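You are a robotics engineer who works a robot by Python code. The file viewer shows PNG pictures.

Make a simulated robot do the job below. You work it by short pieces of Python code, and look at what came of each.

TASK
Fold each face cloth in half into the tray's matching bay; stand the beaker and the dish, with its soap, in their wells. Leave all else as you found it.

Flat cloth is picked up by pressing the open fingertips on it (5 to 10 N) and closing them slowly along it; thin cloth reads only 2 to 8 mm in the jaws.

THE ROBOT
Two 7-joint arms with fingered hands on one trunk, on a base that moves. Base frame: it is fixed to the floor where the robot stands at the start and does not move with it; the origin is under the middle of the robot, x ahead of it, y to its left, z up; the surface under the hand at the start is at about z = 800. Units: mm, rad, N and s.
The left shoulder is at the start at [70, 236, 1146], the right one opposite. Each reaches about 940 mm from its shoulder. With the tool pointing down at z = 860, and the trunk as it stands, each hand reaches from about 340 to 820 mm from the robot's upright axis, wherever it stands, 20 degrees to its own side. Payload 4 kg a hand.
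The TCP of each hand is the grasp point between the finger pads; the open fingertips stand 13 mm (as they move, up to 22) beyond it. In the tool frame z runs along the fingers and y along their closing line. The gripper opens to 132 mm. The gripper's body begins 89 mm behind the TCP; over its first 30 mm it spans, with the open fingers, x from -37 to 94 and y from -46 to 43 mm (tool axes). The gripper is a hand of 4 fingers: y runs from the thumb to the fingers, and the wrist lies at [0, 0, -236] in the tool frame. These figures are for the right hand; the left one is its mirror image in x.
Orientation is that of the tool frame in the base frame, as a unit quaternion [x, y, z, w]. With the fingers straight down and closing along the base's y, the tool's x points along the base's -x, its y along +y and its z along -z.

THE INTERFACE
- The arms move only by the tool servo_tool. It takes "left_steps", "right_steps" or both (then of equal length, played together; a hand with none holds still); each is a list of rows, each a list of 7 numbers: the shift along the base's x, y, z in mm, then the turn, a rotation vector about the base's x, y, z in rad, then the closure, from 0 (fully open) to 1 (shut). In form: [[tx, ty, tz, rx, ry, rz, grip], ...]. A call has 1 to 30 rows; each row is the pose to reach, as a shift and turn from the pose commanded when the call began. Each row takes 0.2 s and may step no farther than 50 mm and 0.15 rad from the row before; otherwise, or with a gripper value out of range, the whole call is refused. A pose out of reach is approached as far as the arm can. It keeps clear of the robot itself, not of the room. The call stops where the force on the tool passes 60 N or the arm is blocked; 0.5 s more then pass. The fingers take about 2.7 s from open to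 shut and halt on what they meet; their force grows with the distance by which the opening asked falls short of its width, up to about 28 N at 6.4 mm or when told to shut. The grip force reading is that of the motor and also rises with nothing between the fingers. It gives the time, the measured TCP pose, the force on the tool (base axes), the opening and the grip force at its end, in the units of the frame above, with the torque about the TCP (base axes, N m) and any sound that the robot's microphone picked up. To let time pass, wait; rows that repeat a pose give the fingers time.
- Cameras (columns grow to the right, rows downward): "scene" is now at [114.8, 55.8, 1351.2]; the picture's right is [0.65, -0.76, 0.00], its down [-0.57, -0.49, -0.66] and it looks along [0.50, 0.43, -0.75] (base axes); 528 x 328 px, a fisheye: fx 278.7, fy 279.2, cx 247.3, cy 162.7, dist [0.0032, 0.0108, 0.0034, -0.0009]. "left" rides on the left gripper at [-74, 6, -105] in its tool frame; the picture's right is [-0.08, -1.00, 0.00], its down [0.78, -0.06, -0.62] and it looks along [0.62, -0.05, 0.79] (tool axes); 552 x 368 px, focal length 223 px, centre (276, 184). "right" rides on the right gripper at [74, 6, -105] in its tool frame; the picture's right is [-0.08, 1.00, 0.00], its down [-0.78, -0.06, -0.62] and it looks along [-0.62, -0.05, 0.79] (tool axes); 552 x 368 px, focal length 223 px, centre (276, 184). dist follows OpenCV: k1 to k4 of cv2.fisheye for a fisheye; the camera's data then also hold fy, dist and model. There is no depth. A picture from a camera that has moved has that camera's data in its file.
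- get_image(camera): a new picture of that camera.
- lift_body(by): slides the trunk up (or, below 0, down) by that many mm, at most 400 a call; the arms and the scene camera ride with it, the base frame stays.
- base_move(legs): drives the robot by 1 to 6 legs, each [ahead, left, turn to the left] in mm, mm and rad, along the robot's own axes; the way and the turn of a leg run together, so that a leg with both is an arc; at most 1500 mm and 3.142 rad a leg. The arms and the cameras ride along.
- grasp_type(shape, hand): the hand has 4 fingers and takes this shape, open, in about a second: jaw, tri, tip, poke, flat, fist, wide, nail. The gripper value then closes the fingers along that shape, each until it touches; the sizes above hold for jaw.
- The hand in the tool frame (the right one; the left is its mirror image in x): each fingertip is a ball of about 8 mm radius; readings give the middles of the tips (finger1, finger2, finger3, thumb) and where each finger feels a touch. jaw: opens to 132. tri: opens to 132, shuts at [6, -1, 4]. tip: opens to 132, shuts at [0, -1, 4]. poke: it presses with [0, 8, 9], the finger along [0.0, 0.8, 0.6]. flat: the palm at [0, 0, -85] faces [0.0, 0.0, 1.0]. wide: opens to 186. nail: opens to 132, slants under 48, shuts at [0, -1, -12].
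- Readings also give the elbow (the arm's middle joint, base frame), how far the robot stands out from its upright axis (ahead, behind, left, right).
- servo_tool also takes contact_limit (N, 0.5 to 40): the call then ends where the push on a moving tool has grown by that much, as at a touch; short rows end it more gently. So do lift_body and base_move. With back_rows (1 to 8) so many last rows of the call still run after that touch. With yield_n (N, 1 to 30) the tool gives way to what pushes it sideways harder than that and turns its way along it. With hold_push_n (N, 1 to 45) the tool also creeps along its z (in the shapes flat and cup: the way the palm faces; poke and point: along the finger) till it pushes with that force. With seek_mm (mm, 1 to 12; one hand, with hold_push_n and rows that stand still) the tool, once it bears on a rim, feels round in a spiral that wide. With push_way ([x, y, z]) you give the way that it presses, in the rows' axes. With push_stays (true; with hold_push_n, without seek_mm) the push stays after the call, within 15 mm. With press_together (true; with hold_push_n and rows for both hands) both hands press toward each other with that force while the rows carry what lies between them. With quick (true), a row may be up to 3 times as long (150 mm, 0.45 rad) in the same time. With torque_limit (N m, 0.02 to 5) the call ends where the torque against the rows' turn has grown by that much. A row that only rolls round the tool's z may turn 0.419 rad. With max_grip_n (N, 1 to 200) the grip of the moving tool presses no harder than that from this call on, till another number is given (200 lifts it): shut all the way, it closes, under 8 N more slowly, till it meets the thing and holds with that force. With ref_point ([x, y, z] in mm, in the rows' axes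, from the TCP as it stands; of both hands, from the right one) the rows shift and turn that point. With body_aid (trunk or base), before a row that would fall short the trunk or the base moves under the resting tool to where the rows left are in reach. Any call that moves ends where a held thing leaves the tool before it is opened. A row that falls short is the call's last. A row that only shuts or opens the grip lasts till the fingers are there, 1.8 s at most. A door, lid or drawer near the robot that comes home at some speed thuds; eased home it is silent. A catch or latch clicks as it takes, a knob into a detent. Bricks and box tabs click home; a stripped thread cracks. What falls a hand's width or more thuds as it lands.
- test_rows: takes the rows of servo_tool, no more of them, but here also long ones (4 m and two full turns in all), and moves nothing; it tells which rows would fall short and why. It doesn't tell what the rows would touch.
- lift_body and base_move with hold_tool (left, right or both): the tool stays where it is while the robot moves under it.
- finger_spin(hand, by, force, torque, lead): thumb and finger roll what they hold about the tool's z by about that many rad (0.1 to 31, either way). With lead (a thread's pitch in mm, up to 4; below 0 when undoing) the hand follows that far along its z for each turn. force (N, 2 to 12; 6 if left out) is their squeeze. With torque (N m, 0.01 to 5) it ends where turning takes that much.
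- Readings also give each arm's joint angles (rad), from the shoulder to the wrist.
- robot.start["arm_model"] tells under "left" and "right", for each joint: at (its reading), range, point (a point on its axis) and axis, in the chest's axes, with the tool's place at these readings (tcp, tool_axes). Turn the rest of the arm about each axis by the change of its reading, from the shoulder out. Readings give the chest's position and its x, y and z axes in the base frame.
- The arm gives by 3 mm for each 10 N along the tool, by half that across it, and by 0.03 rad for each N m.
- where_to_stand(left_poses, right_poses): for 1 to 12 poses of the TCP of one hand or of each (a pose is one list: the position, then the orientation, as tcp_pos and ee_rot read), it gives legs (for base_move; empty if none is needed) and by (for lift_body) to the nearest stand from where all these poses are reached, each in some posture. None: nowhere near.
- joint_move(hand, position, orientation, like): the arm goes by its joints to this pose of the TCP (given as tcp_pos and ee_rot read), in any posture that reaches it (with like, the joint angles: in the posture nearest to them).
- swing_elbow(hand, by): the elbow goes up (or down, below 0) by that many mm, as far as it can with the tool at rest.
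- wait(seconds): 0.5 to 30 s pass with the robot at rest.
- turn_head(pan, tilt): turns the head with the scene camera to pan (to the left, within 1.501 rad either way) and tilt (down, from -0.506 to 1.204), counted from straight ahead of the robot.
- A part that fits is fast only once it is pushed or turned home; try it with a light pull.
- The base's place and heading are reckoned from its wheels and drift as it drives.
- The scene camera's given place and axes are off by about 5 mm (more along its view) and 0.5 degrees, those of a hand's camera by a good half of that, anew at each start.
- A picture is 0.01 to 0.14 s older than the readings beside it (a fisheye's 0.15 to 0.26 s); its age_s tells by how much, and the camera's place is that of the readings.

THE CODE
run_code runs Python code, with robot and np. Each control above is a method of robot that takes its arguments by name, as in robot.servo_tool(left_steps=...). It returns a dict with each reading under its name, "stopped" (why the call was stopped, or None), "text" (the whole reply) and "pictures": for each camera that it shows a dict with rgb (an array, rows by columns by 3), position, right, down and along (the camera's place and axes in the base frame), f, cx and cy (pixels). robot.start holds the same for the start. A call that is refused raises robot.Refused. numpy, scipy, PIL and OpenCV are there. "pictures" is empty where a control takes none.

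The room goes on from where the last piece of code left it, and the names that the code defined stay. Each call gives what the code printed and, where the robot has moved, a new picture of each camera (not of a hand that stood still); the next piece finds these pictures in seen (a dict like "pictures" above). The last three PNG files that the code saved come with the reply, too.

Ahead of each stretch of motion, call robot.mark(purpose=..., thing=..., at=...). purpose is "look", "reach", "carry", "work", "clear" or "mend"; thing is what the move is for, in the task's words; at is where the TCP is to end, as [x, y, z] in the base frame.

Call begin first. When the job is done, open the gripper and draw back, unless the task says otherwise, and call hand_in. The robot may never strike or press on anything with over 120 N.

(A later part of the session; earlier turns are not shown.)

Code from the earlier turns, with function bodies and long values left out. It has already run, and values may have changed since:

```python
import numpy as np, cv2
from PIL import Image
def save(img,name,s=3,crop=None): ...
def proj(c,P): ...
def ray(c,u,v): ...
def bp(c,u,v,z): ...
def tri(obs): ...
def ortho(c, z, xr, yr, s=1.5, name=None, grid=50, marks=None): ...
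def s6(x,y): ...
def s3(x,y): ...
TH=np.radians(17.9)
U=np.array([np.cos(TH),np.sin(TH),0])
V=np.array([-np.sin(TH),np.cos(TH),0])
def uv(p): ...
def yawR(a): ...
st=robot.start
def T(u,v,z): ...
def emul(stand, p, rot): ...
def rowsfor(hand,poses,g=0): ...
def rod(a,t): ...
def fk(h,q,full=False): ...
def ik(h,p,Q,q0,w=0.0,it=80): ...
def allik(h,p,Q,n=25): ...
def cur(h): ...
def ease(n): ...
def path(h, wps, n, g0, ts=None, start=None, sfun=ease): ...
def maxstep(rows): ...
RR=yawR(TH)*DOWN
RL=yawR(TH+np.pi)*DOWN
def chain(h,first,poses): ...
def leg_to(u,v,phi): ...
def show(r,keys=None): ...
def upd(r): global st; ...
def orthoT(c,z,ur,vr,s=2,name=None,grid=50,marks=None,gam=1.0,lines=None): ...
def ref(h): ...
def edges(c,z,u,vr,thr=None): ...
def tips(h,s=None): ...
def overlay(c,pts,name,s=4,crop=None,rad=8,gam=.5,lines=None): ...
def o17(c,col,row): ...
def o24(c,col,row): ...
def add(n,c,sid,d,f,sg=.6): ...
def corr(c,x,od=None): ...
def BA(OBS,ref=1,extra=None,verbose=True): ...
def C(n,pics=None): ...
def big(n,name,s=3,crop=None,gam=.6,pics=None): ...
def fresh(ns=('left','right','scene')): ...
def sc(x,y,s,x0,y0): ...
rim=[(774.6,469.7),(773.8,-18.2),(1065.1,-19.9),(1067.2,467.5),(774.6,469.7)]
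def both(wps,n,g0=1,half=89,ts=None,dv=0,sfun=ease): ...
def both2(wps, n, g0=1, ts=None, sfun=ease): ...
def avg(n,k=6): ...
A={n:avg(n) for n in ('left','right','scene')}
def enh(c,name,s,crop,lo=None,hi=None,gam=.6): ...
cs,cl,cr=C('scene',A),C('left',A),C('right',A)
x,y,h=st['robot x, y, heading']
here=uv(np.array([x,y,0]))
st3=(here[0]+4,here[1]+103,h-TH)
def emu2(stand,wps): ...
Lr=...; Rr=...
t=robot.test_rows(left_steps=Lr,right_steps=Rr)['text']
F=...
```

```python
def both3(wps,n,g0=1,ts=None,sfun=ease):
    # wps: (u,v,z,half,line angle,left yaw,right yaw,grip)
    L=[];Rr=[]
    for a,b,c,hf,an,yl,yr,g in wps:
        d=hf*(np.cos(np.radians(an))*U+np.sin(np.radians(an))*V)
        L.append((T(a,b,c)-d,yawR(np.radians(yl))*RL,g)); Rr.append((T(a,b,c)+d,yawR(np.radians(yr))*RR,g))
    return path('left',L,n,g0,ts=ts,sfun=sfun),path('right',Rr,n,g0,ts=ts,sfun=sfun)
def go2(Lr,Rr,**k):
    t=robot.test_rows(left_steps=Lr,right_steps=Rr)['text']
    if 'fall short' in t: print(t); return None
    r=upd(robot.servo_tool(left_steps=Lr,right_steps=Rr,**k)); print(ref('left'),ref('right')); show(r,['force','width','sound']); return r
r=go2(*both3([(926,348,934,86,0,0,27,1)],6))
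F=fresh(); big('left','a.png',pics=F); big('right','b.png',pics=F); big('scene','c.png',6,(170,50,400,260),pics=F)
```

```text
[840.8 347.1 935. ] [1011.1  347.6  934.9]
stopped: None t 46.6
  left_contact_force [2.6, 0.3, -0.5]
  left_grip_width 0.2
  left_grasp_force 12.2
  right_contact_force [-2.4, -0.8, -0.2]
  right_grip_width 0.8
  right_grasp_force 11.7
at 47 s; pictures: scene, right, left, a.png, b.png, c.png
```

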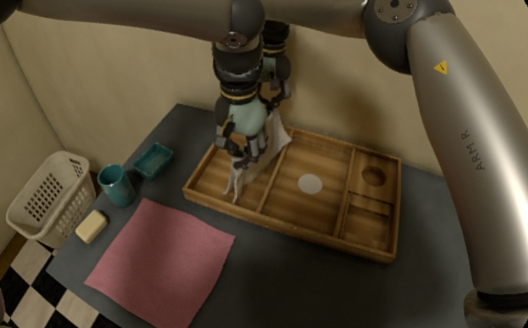

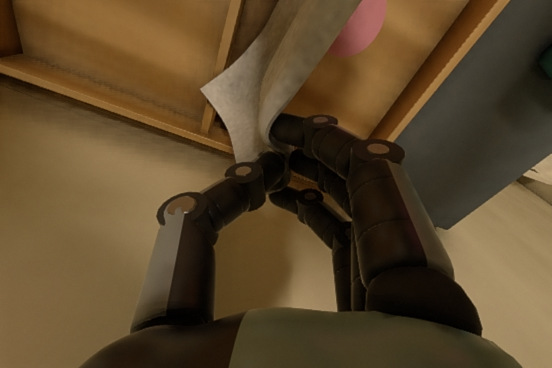

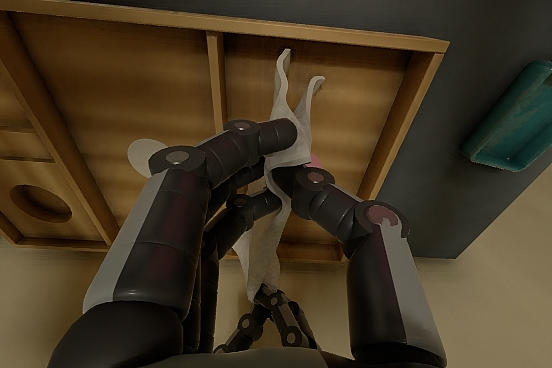

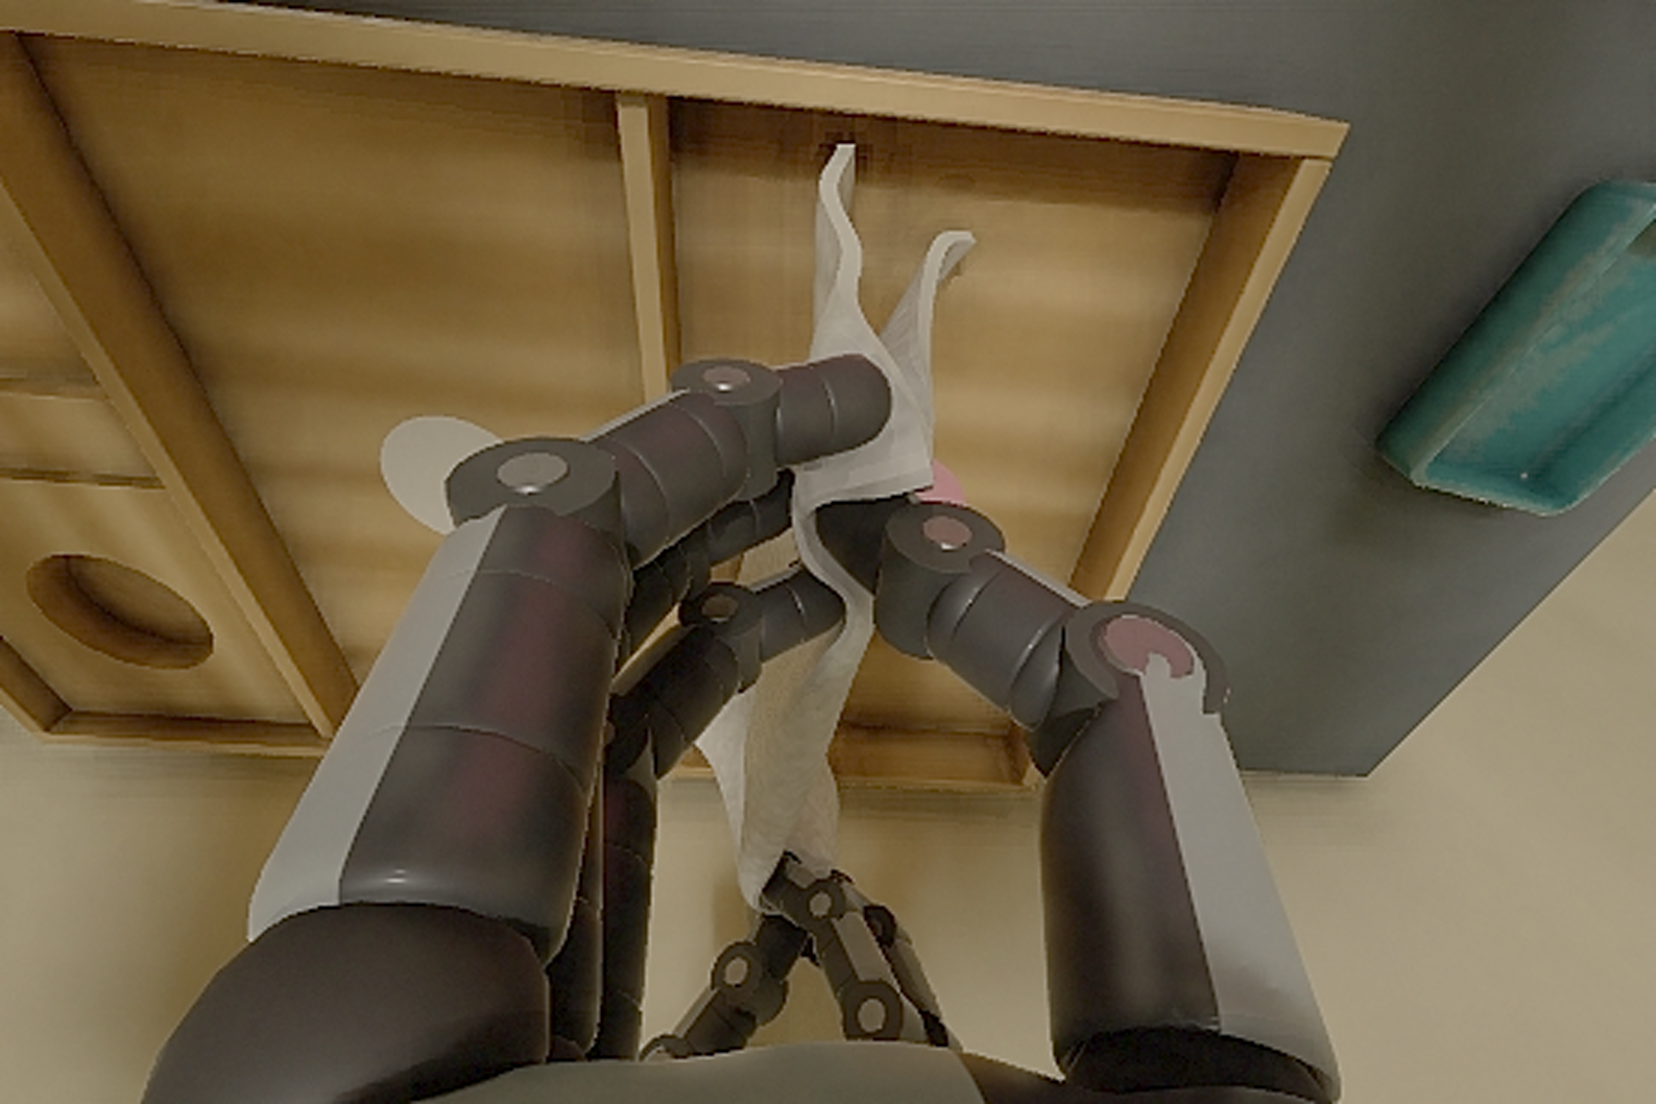

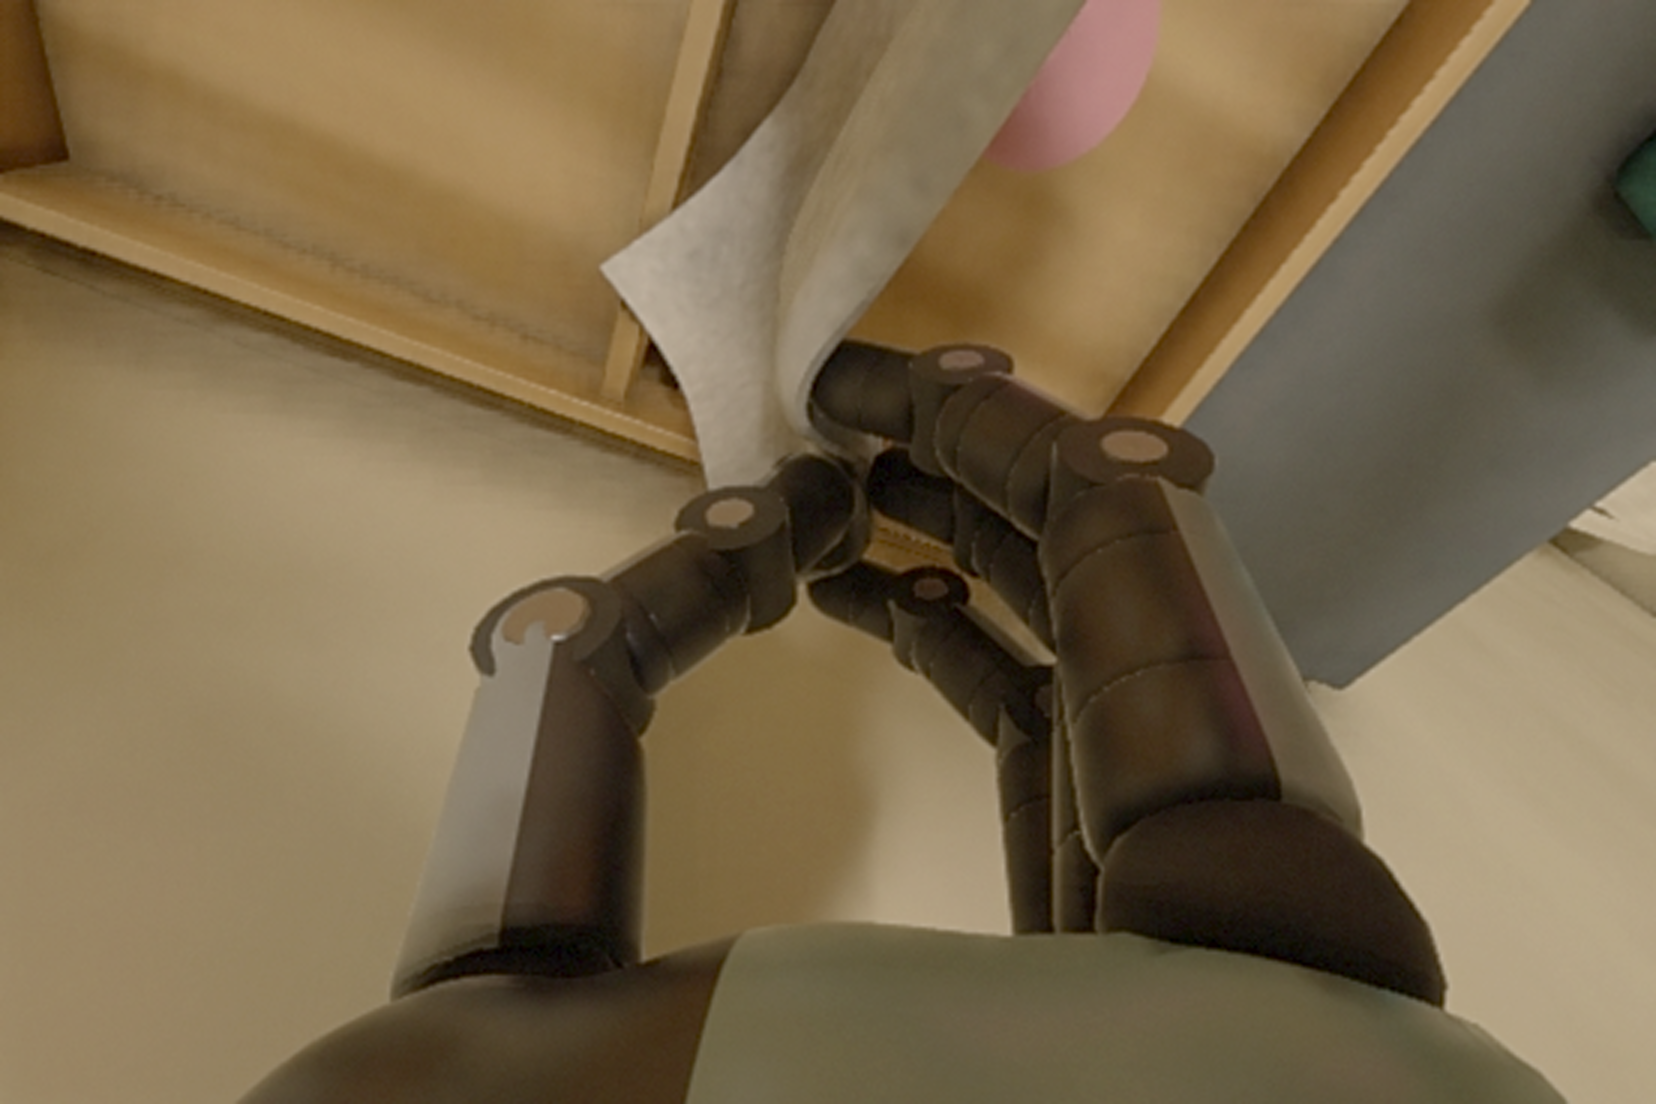

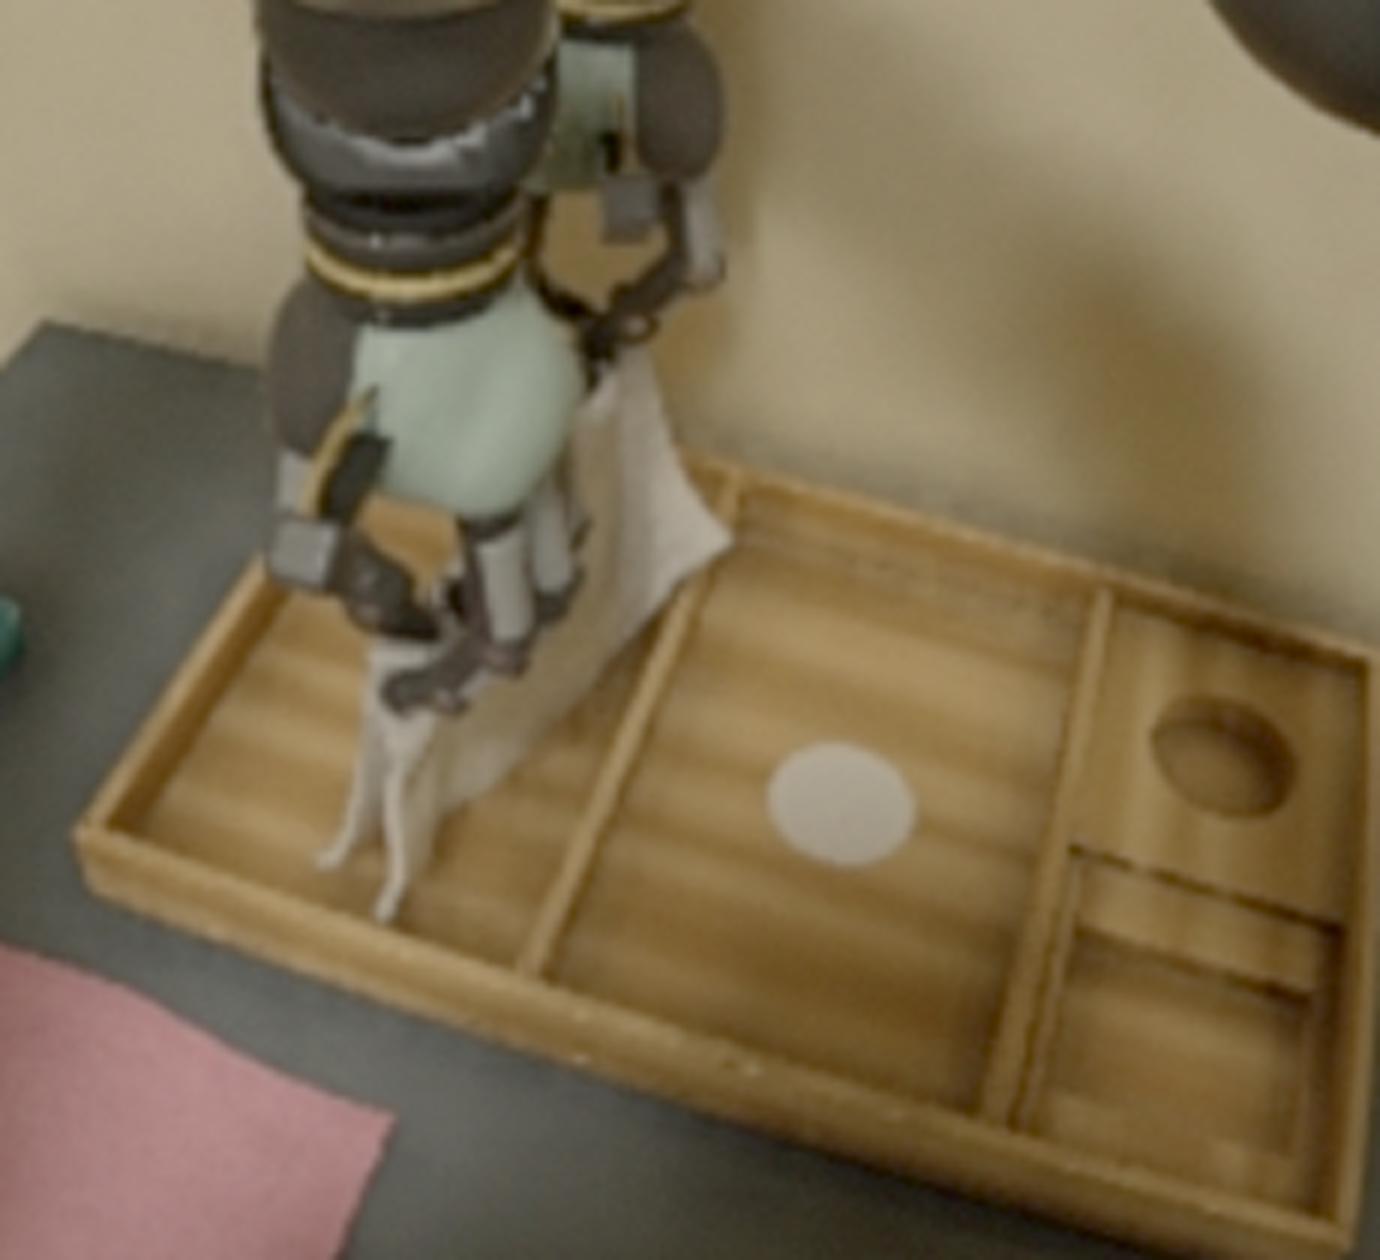

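```python
r=go2(*both3([(930,368,930,85,1,0,27,1),(932,372,915,85,1,0,27,1)],6))
if r:
    F=fresh(); big('right','b.png',pics=F); big('scene','c.png',6,(170,50,400,260),pics=F)
```

```text
[845.7 370.  914.4] [1017.7  372.   914.9]
stopped: None t 49.1
  left_contact_force [1.8, 0.0, -0.6]
  left_grip_width 0.2
  left_grasp_force 12.0
  right_contact_force [-1.5, -0.5, -0.6]
  right_grip_width 0.9
  right_grasp_force 11.5
at 49 s; pictures: scene, right, left, b.png, c.png
```

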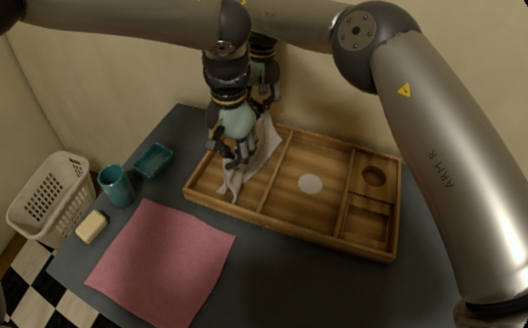

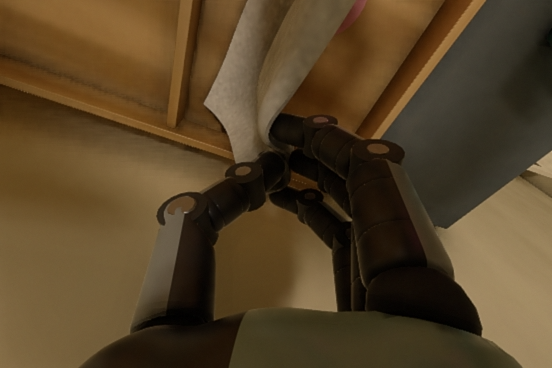

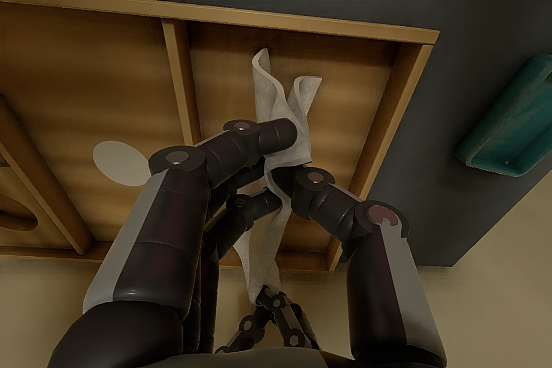

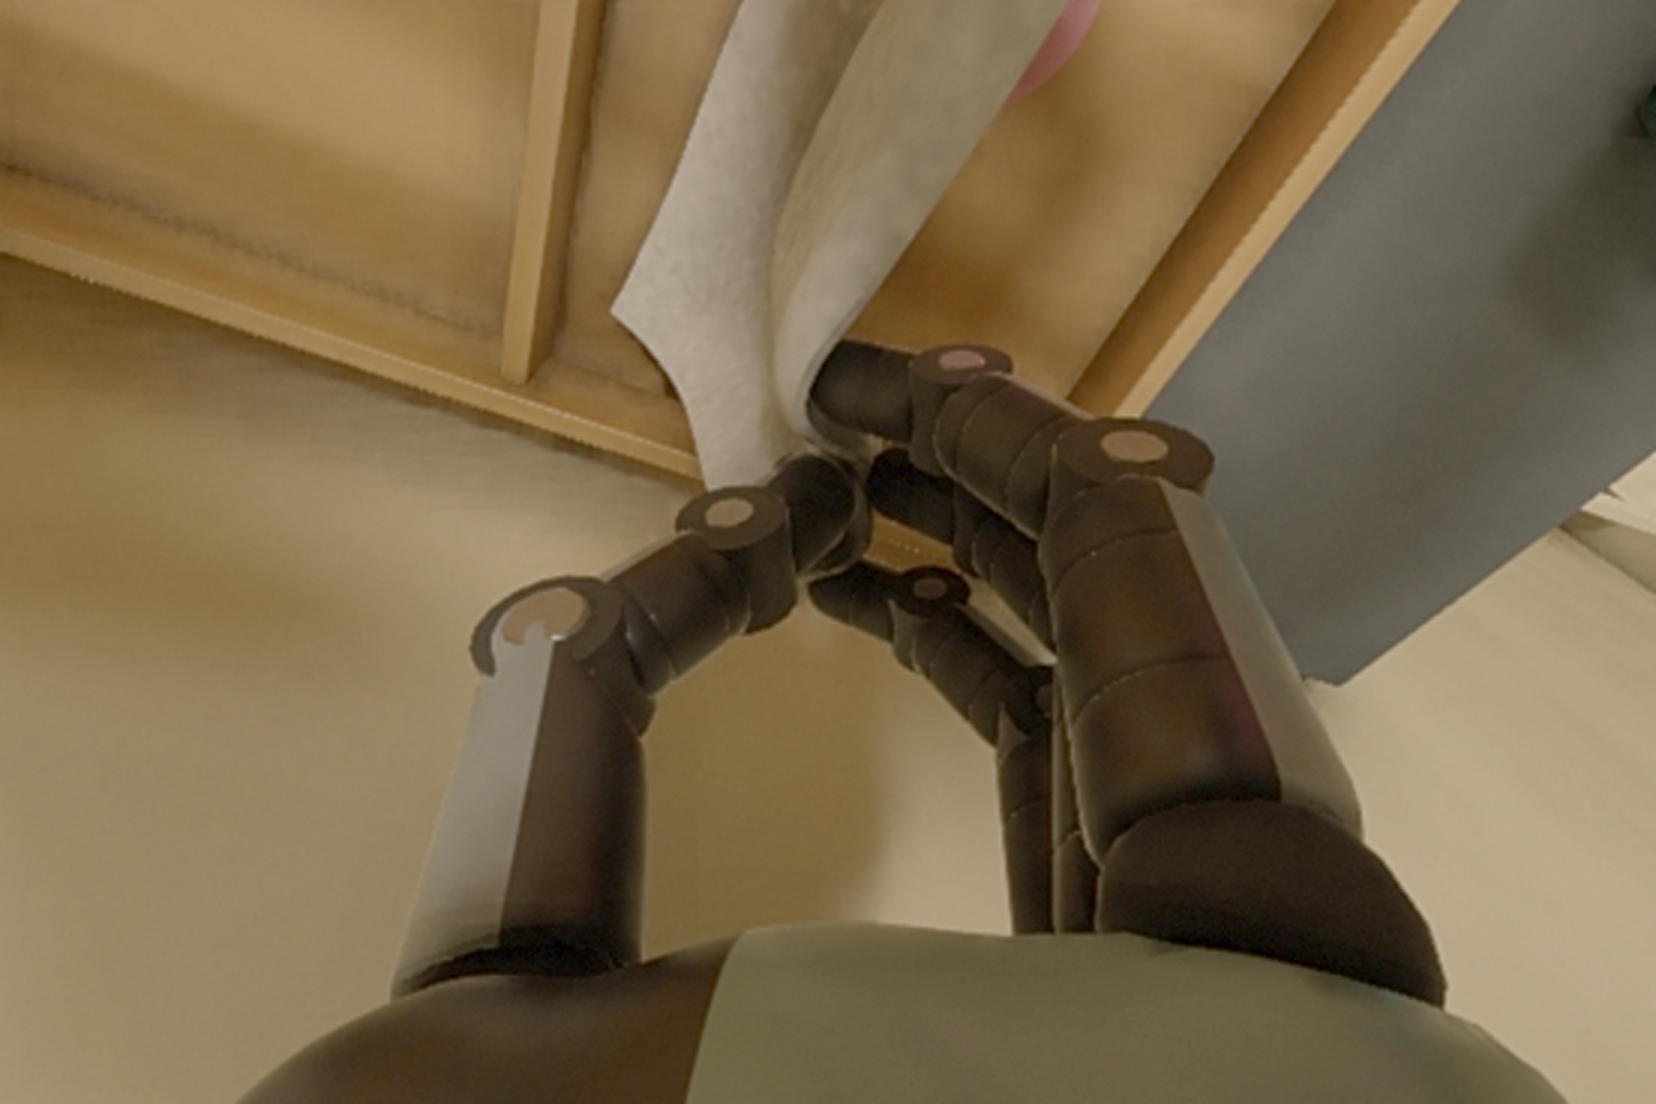

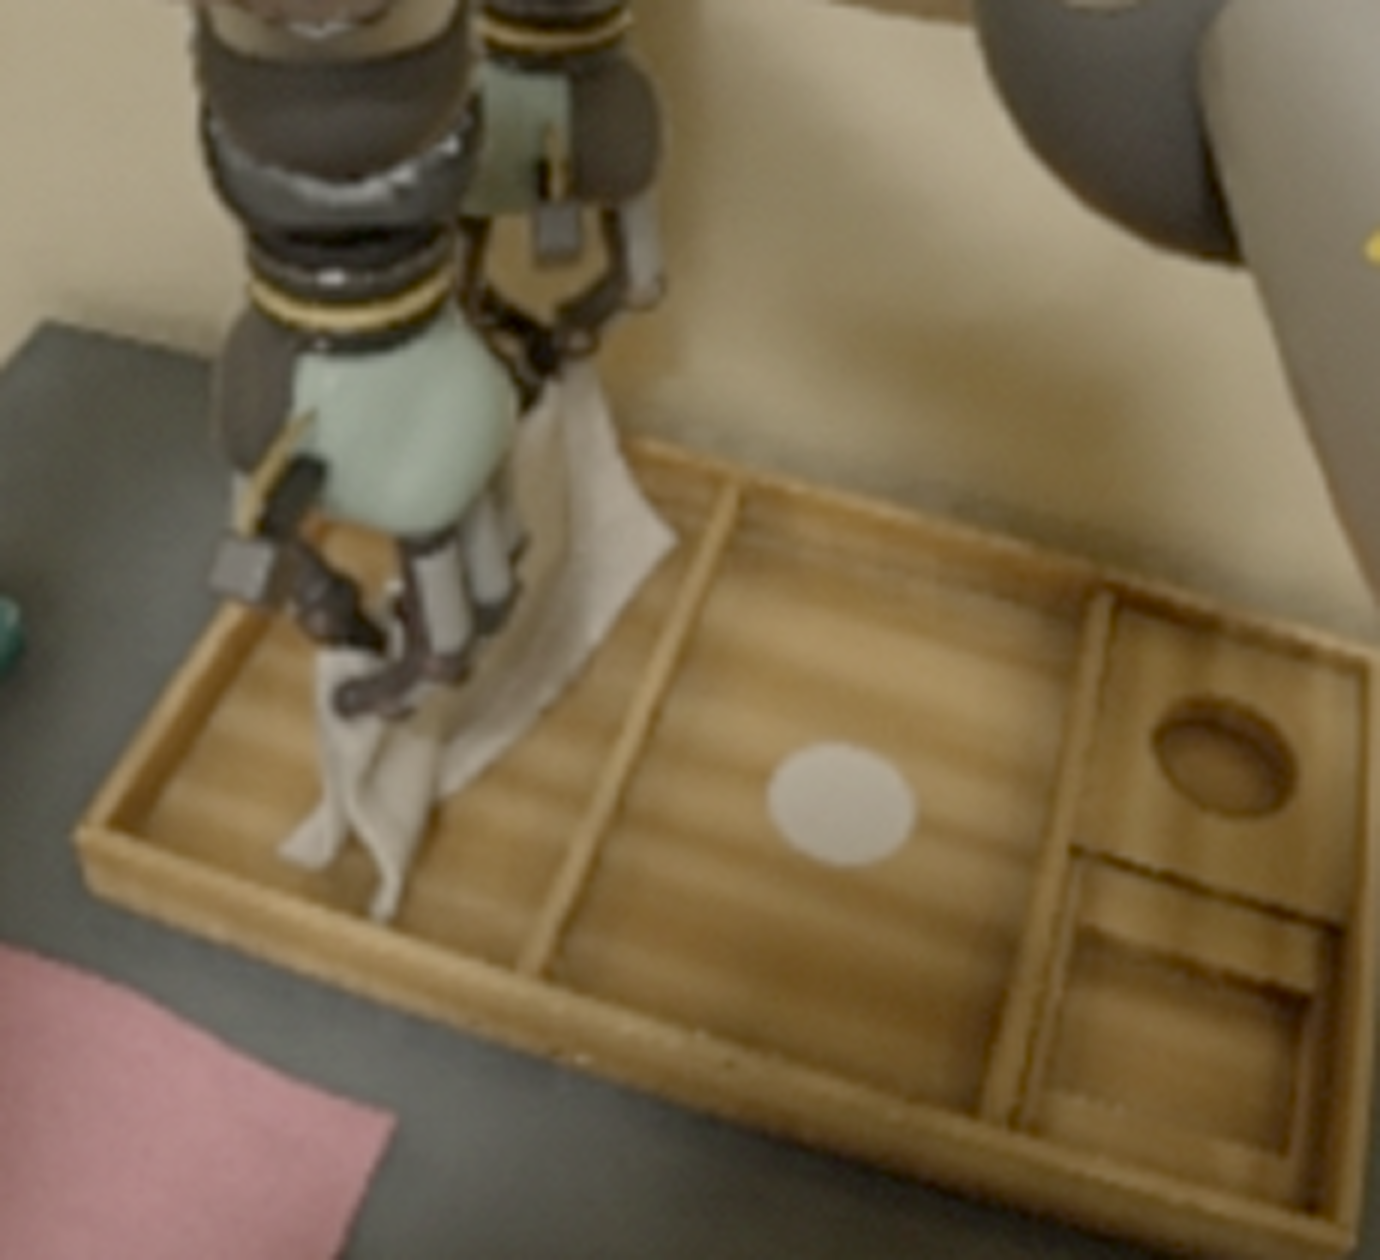

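```python
r=go2(*both3([(926,332,924,85,0,0,27,1),(921,290,923,85,0,0,27,1),(920,262,906,85,0,0,25,1)],12))
if r:
    F=fresh(); big('left','a.png',pics=F); big('right','b.png',pics=F); big('scene','c.png',6,(170,50,400,260),pics=F)
```

```text
[837.8 262.7 906.5] [1006.2  261.7  906.1]
stopped: None t 52.7
  left_contact_force [0.5, -0.1, 0.0]
  left_grip_width 0.1
  left_grasp_force 11.8
  right_contact_force [-1.5, 0.2, -0.4]
  right_grip_width 0.9
  right_grasp_force 11.6
at 53 s; pictures: scene, right, left, a.png, b.png, c.png
```

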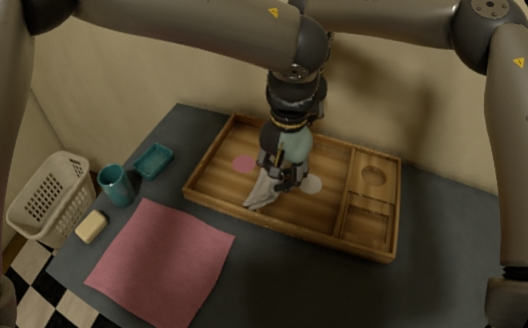

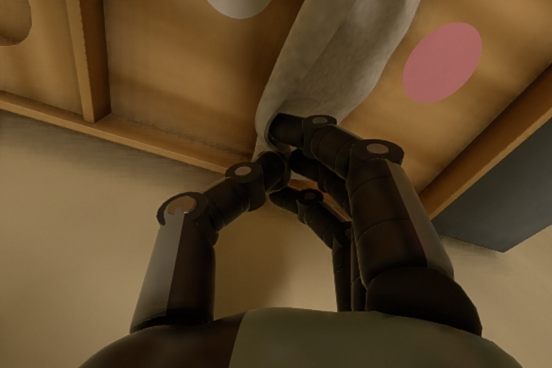

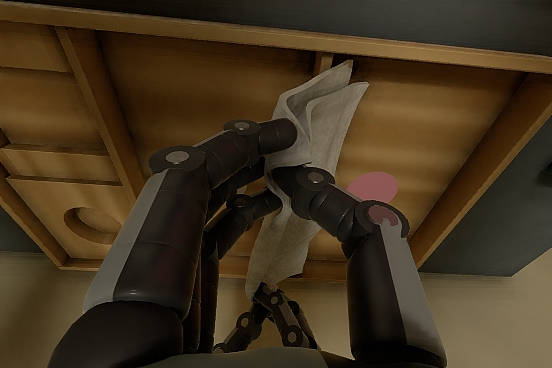

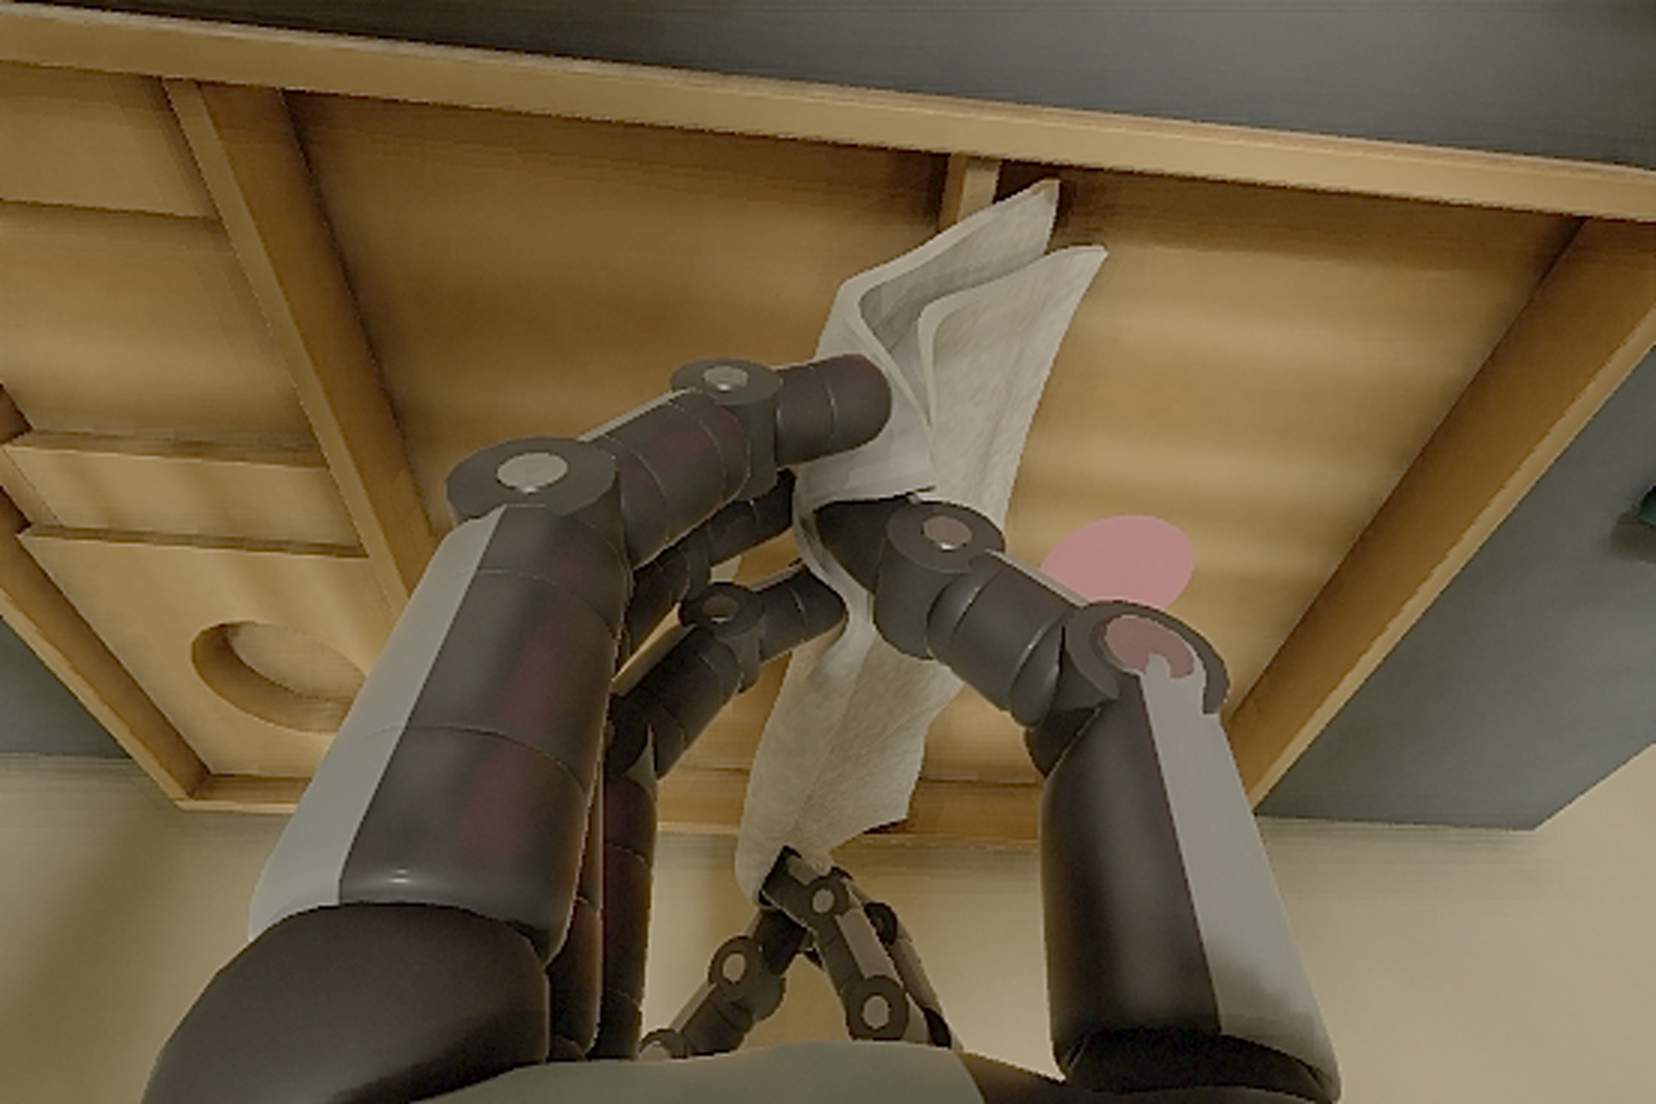

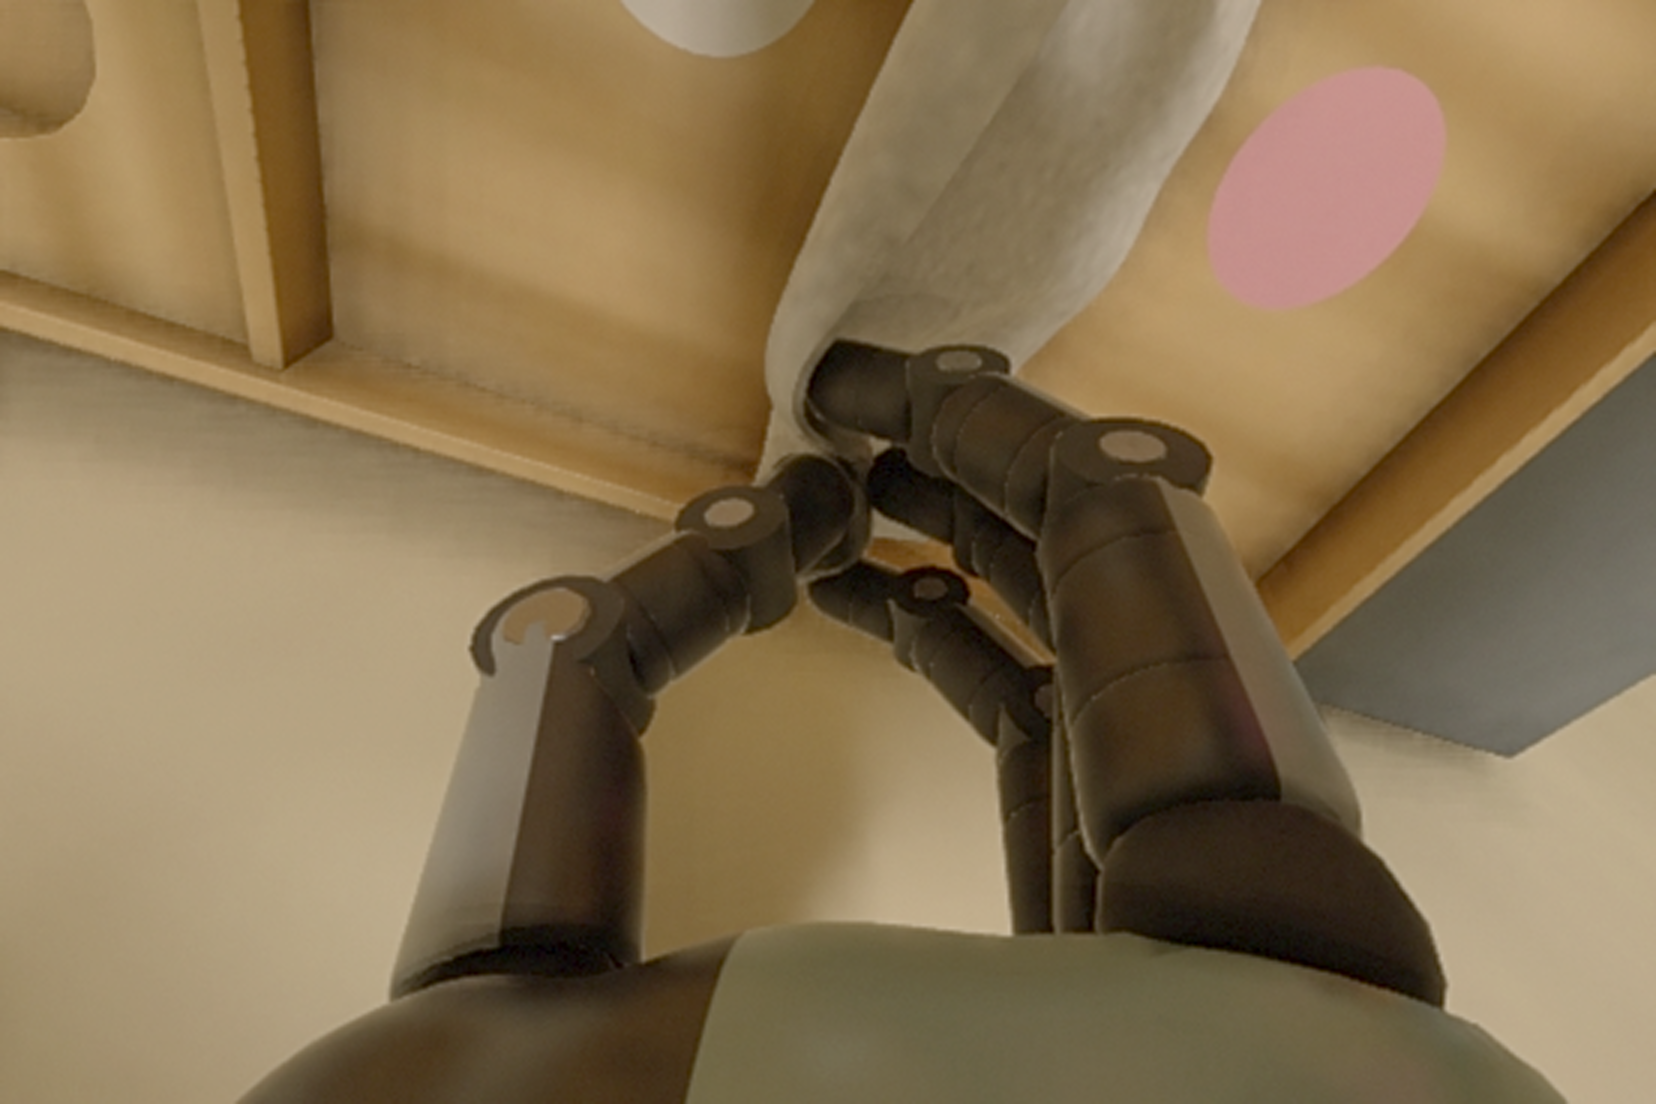

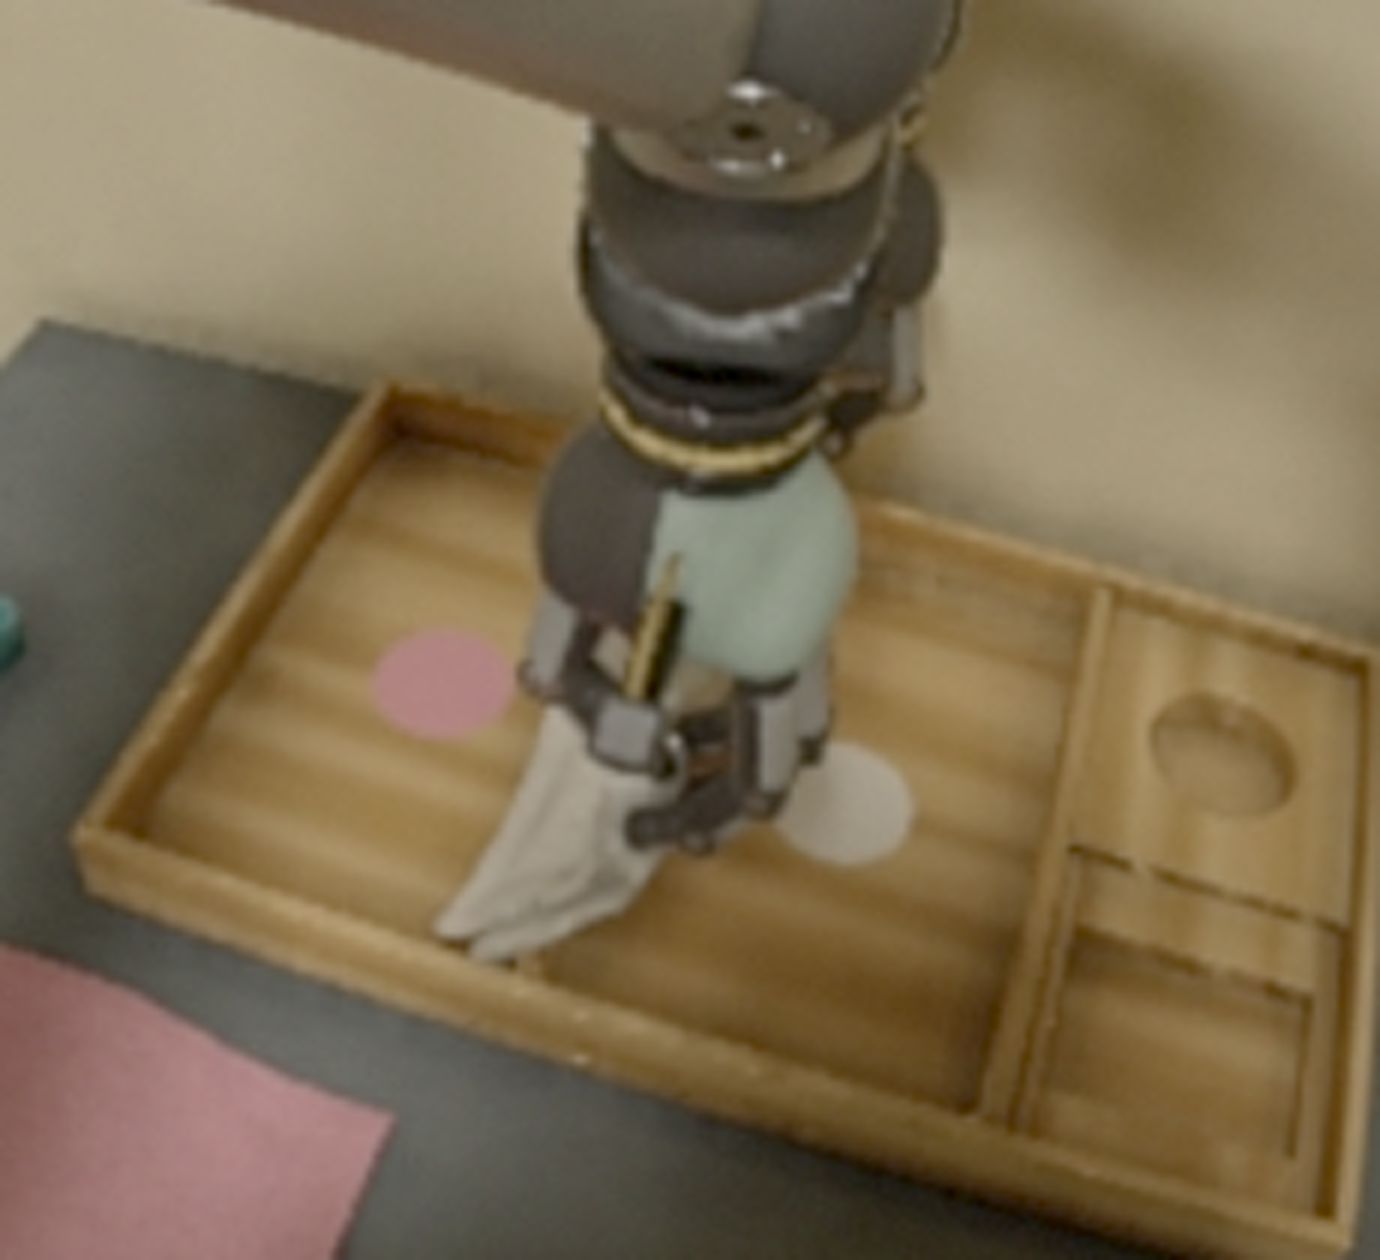

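```python
P9=F
ims=[orthoT(C(n,P9),837,(760,1090),(150,450),2.1,gam=.6) for n in ('left','right','scene')]
Image.fromarray(np.hstack(ims)).save('o.png')
cs,cl,cr=C('scene',P9),C('left',P9),C('right',P9)
for nm,obs in [('near R',[(cl,*s3(1056,181)),(cs,*sc(472,955,6,170,50))]),('near L',[(cl,*s3(1106,250)),(cs,*sc(434,932,6,170,50))])]:
    p,e=tri(obs); print(nm,uv(p),e)
print([uv(bp(cl,*s3(906,818),z)) for z in (830,838,846)])
```

```text
near R [787.1 310.  834.8] [array([1.7, 0.6]), array([0.4, 0.3])]
near L [805.5 333.9 811.2] [array([-0.4, -0.2]), array([-0.1, -0.1])]
[array([1065.3,  314.5,  830. ]), array([1051.7,  311.9,  838. ]), array([1038.2,  309.3,  846. ])]
at 53 s; pictures: o.png
```

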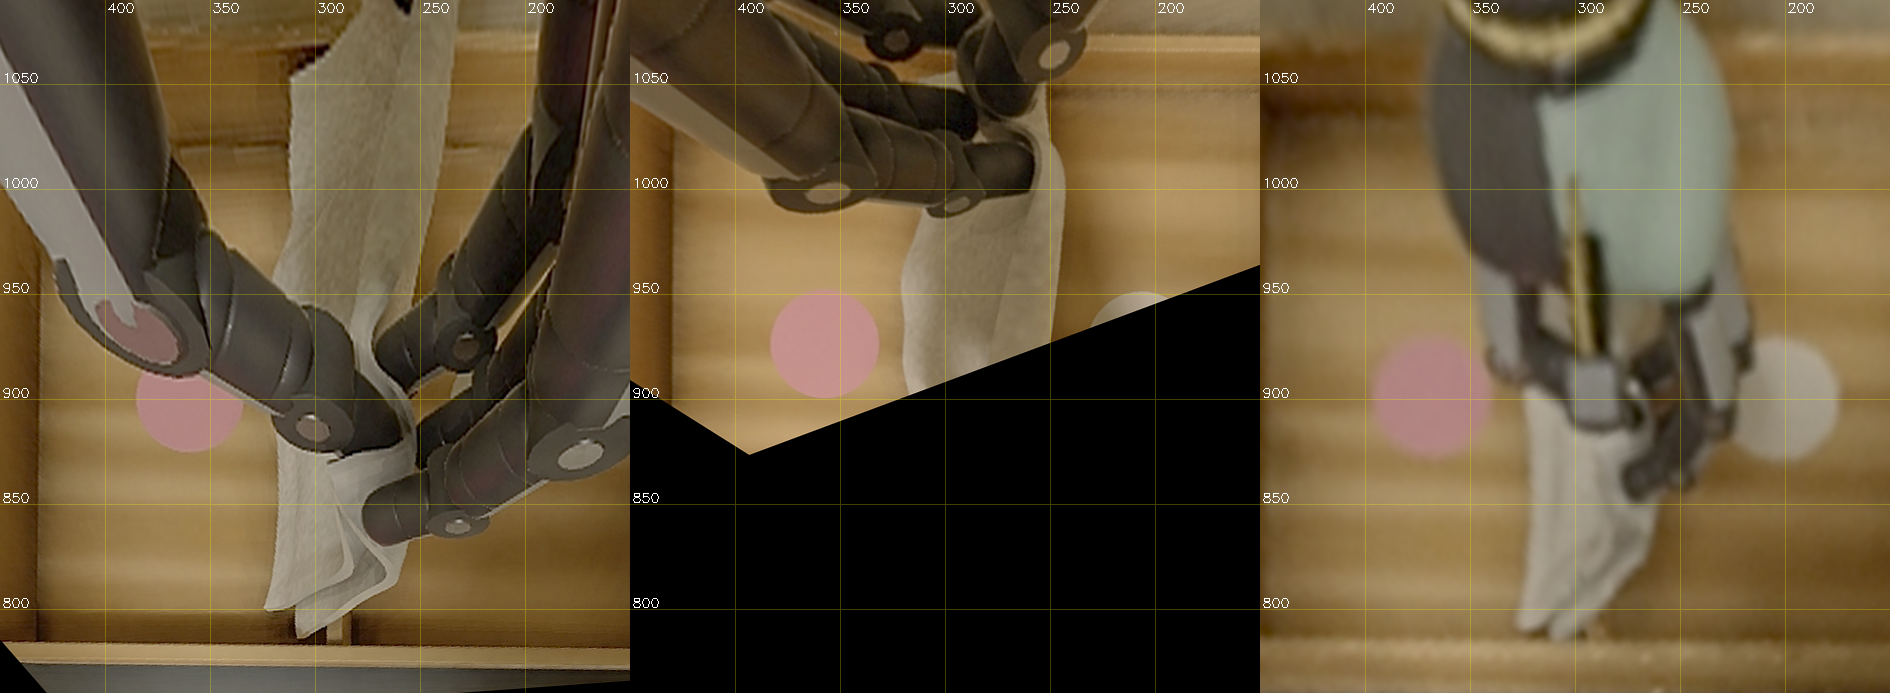

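```python
r=go2(*both3([(922,215,866,85,2,0,20,1),(923,165,834,85.5,3,2,10,1)],12,ts=[0,.5,1]))
if r:
    F=fresh(); big('left','a.png',pics=F); big('right','b.png',pics=F)
    ims=[orthoT(C(n,F),815,(760,1090),(70,370),2.1,gam=.6) for n in ('left','right','scene')]
    Image.fromarray(np.hstack(ims)).save('o.png')
```

```text
[834.6 161.  833. ] [1007.5  168.6  833.8]
stopped: None t 55.6
  left_contact_force [0.6, 0.6, -0.7]
  left_grip_width 0.1
  left_grasp_force 12.3
  right_contact_force [-0.8, 0.6, 0.2]
  right_grip_width 0.9
  right_grasp_force 11.6
at 56 s; pictures: scene, right, left, a.png, b.png, o.png
```

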